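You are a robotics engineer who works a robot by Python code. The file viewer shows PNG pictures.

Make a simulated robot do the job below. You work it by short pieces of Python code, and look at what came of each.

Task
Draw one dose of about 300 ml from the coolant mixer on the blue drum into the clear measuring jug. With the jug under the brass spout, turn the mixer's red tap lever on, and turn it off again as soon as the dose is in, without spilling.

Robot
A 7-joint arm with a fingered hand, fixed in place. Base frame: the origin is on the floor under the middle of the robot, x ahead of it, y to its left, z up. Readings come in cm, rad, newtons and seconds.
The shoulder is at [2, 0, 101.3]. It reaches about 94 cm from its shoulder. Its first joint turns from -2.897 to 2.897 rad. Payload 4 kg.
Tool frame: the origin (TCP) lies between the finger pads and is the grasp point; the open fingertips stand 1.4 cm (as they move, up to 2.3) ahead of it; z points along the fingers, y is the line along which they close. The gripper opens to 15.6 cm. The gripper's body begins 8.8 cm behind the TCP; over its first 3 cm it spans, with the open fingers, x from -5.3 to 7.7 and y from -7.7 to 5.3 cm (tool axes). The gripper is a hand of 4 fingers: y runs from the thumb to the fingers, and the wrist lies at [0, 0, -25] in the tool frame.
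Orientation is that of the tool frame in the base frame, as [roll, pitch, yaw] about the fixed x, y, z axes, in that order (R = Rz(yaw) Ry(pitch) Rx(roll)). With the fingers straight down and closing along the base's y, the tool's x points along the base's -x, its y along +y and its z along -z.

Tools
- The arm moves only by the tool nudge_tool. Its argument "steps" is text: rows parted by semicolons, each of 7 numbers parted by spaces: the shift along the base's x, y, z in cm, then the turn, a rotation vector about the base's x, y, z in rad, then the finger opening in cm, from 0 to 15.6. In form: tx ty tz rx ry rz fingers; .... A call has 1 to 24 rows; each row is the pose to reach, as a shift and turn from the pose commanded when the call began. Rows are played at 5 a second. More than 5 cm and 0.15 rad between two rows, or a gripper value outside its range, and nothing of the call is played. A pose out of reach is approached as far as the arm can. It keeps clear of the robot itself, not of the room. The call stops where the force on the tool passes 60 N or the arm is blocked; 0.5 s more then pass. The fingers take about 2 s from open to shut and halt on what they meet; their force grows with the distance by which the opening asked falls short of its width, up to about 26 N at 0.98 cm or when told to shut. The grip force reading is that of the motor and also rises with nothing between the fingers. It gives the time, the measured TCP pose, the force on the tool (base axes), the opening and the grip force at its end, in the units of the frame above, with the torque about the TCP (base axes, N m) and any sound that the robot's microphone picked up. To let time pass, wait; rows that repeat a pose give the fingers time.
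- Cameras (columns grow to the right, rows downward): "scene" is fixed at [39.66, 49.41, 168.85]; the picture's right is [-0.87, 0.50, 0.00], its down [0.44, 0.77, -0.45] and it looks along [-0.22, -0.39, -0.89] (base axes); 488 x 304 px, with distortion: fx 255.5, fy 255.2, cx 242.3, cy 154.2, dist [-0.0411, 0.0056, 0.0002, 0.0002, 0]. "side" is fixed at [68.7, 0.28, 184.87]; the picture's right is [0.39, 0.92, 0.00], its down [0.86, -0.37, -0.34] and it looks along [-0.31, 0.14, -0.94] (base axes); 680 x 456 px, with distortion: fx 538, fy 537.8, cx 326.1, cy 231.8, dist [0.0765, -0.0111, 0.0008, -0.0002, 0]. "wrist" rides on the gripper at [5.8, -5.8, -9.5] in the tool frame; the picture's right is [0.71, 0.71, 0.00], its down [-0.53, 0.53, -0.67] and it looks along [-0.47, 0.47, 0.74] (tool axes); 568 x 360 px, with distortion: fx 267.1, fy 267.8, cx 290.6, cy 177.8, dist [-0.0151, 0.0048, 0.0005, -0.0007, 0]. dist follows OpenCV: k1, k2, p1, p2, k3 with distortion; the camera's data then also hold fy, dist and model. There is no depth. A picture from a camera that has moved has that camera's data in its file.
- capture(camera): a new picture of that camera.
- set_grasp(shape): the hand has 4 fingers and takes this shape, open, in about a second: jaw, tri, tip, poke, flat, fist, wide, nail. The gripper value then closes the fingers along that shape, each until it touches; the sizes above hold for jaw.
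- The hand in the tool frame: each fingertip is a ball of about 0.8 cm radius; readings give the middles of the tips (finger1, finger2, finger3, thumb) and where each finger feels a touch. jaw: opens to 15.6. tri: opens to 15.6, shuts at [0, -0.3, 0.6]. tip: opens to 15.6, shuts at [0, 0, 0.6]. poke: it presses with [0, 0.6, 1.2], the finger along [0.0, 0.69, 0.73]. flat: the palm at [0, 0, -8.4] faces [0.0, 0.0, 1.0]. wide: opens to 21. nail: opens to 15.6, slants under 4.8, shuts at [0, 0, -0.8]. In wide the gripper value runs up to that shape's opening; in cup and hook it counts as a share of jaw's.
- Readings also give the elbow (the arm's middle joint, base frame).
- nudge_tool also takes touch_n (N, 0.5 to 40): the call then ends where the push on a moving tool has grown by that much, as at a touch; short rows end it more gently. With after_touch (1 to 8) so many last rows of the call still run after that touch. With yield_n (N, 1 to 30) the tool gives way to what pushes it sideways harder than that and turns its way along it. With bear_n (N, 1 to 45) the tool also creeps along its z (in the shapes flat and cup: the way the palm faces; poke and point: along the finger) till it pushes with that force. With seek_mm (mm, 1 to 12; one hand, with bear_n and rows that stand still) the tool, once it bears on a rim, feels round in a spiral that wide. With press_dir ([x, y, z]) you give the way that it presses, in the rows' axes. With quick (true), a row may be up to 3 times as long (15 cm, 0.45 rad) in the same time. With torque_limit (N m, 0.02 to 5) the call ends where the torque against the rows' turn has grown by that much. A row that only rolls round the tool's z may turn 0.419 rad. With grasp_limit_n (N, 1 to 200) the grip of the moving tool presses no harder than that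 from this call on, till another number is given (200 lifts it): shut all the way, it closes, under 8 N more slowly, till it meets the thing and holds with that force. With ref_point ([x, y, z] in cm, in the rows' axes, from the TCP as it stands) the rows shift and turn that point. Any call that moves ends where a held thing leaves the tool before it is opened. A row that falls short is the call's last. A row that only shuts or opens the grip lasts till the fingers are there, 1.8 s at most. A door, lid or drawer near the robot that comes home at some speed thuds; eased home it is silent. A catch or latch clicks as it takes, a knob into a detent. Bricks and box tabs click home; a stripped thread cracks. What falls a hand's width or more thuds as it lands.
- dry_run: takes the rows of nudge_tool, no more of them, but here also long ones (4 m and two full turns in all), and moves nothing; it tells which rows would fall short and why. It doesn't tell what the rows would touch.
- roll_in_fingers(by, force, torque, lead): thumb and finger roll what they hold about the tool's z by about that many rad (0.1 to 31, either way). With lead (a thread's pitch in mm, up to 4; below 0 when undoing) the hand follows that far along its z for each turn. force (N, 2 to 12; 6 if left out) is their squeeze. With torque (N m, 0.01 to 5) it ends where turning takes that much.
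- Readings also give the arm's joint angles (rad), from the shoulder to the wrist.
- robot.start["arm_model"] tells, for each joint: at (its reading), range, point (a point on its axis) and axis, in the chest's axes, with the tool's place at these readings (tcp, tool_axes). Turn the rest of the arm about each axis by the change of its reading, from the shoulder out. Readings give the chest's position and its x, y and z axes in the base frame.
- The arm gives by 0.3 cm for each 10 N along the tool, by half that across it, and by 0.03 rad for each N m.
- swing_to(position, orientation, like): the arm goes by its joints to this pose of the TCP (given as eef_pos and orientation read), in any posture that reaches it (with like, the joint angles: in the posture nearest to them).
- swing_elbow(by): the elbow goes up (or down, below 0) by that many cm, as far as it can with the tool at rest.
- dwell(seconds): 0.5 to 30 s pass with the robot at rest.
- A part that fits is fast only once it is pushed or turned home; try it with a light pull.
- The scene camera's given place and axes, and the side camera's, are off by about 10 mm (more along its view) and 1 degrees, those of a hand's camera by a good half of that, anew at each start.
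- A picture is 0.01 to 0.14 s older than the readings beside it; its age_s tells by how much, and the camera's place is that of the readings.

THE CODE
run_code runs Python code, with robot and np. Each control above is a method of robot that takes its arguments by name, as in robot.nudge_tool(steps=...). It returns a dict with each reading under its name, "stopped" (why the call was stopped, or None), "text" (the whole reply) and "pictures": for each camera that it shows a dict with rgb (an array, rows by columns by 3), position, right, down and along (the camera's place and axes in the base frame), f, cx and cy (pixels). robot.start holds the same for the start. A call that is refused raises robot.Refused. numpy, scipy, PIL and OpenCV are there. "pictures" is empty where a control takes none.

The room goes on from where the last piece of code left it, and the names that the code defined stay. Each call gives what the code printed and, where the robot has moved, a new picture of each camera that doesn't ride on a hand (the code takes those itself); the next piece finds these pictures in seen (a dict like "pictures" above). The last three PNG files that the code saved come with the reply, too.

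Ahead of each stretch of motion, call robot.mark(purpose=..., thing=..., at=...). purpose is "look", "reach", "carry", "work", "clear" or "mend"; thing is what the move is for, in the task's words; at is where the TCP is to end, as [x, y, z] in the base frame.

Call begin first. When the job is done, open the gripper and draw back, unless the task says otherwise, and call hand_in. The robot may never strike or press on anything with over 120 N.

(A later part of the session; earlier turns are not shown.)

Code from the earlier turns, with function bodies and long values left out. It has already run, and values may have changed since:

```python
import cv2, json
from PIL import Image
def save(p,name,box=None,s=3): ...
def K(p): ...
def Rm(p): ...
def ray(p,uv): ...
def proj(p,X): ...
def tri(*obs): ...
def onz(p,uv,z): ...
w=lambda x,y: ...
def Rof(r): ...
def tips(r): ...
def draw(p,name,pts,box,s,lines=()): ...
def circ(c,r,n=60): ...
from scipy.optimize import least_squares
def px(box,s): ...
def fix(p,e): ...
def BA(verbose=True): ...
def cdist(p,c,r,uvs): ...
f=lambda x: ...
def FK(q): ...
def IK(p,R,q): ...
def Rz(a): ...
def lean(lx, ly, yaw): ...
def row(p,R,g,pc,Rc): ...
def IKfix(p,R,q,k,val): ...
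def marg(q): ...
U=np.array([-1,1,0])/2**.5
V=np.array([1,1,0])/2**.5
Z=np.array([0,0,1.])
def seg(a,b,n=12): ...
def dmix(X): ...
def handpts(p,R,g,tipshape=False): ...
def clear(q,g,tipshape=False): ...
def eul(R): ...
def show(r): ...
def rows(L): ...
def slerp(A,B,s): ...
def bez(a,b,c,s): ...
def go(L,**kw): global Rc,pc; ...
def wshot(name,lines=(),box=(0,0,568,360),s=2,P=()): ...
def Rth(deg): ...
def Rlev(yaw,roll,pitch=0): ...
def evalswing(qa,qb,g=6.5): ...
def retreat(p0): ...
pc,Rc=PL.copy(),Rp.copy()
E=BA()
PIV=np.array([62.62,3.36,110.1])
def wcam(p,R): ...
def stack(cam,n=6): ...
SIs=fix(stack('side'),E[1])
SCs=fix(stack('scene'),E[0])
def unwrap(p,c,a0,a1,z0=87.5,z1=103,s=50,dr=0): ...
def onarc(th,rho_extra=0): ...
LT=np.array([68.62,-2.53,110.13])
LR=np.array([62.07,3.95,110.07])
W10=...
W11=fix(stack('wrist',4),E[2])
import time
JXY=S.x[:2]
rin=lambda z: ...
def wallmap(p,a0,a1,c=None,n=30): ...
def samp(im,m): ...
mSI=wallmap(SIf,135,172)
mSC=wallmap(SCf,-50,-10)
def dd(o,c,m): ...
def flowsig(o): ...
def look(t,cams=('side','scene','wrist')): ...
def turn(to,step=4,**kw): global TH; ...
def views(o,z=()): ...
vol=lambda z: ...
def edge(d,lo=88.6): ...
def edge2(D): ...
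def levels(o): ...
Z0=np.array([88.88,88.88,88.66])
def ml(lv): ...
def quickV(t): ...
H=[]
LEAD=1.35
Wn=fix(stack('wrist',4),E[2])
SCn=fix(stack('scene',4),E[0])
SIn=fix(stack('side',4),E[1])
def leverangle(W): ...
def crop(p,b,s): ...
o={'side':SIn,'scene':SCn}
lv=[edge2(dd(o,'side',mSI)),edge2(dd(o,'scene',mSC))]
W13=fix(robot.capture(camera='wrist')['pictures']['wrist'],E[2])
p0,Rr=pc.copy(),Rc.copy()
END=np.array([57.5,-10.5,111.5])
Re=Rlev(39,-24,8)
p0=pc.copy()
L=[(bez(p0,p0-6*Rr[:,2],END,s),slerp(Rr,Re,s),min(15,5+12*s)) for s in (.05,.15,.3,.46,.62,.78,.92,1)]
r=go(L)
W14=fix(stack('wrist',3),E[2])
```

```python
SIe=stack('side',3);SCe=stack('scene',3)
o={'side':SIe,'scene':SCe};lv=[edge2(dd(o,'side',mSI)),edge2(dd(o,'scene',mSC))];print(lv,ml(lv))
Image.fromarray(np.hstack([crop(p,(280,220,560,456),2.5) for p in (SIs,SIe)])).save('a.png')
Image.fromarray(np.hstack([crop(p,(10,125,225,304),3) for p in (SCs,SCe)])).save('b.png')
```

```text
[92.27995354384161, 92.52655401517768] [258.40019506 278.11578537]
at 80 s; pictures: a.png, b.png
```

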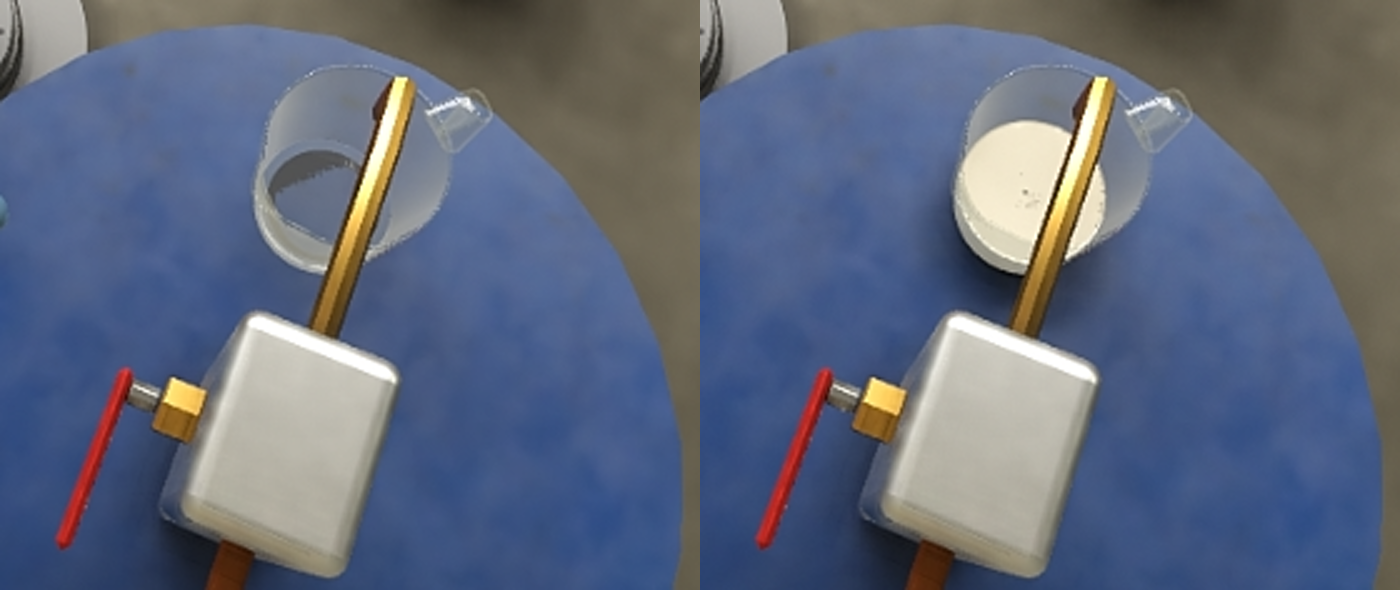

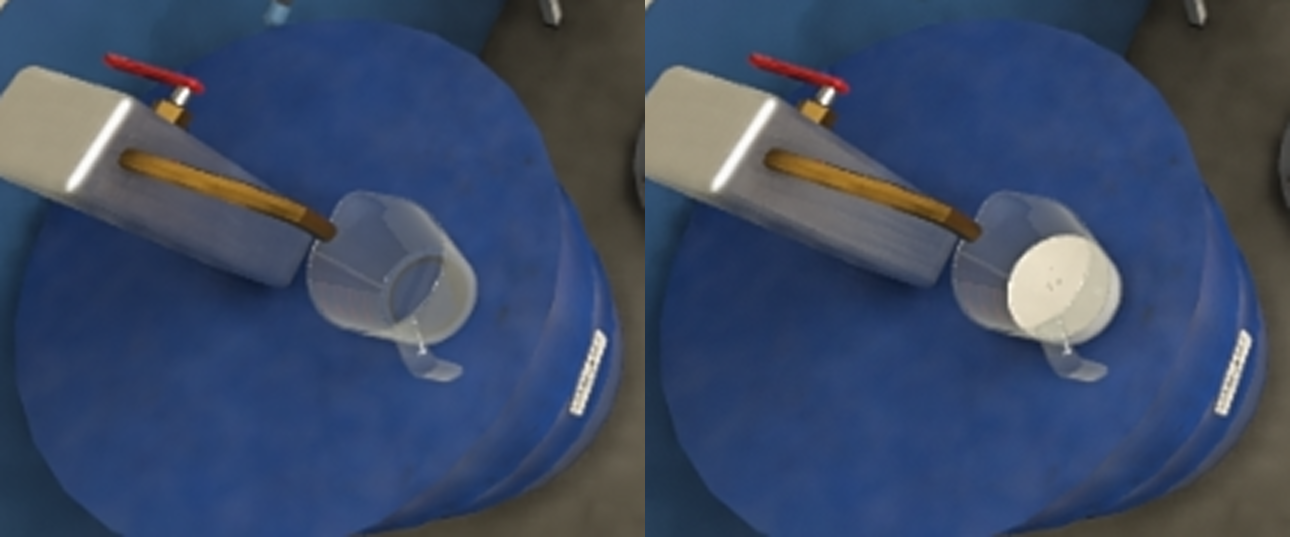

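```python
Wf=fix(stack('wrist',10),E[2])
def outline(p,c,z,angs,ch=0):
    P=[]
    for a in angs:
        rr=np.arange(4.0,6.2,.02); X=np.c_[c[0]+rr*np.cos(a),c[1]+rr*np.sin(a),z+0*rr]; uv=proj(p,X).astype(np.float32)
        d=samp(p['rgb'],uv[:,None])[:,0,ch]; hi=d[:12].mean(); lo=d[-15:].mean()
        if hi-lo<35: continue
        j=np.where(d<(hi+lo)/2)[0][0]; P.append(uv[j])
    return P
Pw=outline(Wf,JXY,92.5,np.radians(np.arange(0,360,6)));print(len(Pw))
S=least_squares(lambda x:cdist(Wf,(JXY[0]+x[2],JXY[1],x[0]),x[1],Pw),[92.5,5.,0.01],diff_step=1e-3,loss='soft_l1',f_scale=.3);print('wrist z,r,dx',S.x,np.abs(S.fun).mean())
for nm,p in (('side',fix(SIe,E[1])),('scene',fix(SCe,E[0]))):
    an=np.r_[130:185:4,25:70:4] if nm=='side' else np.r_[-130:15:5]
    Pp=outline(p,JXY,92.5,np.radians(an))
    S2=least_squares(lambda x:cdist(p,(JXY[0],JXY[1],x[0]),x[1],Pp),[92.5,5.],diff_step=1e-3,loss='soft_l1',f_scale=.3);print(nm,S2.x,len(Pp))
# the jug's red marks along the side that this picture shows
zs=np.arange(89,102,.05); A,Zz=np.meshgrid(np.radians(np.linspace(-8,25,20)),zs); rr=4.85+(Zz-88.15)/14.4
uv=proj(Wf,np.c_[(JXY[0]+rr*np.cos(A)).ravel(),(JXY[1]+rr*np.sin(A)).ravel(),Zz.ravel()]).astype(np.float32).reshape(*A.shape,2)
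im=samp(Wf['rgb'],uv); red=(im[...,0]-im[...,1]).mean(1)
from scipy.ndimage import gaussian_filter1d as gf
from scipy.signal import find_peaks
rd=gf(red,4)-gf(red,25); pk=find_peaks(rd,prominence=1)[0]; print('marks',zs[pk].round(2),rd[pk].round(1))
draw(Wf,'a.png',[],(255,170,375,265),9,[circ((JXY[0],JXY[1],88.15),4.3),circ((JXY[0],JXY[1],102.55),5.89)])
```

```text
60
wrist z,r,dx [9.24935348e+01 5.12915652e+00 5.84703896e-02] 0.37533160008364885
side [91.84331695  5.20450715] 26
scene [92.75812761  4.9954321 ] 29
marks [ 91.9   95.25  97.8  100.45] [4.  1.6 2.5 4.2]
at 80 s; pictures: a.png
```

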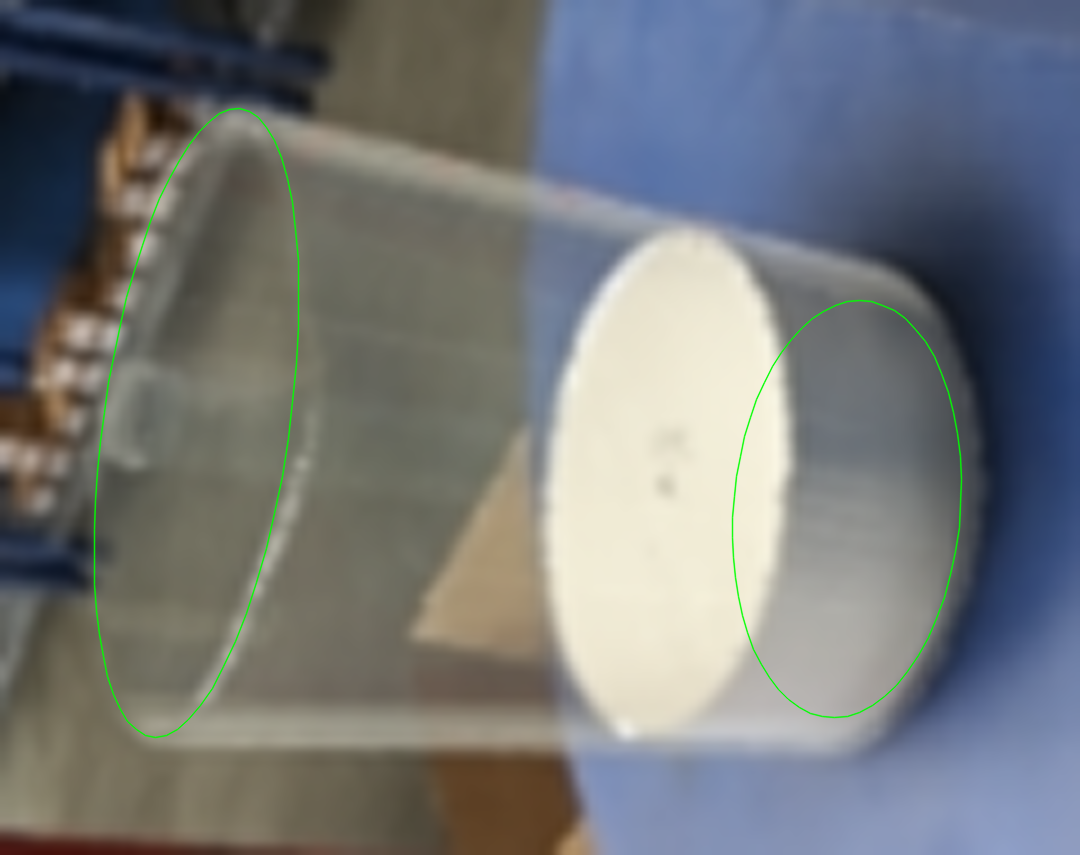

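Request:
hand_in()

```text
Handed in.
```

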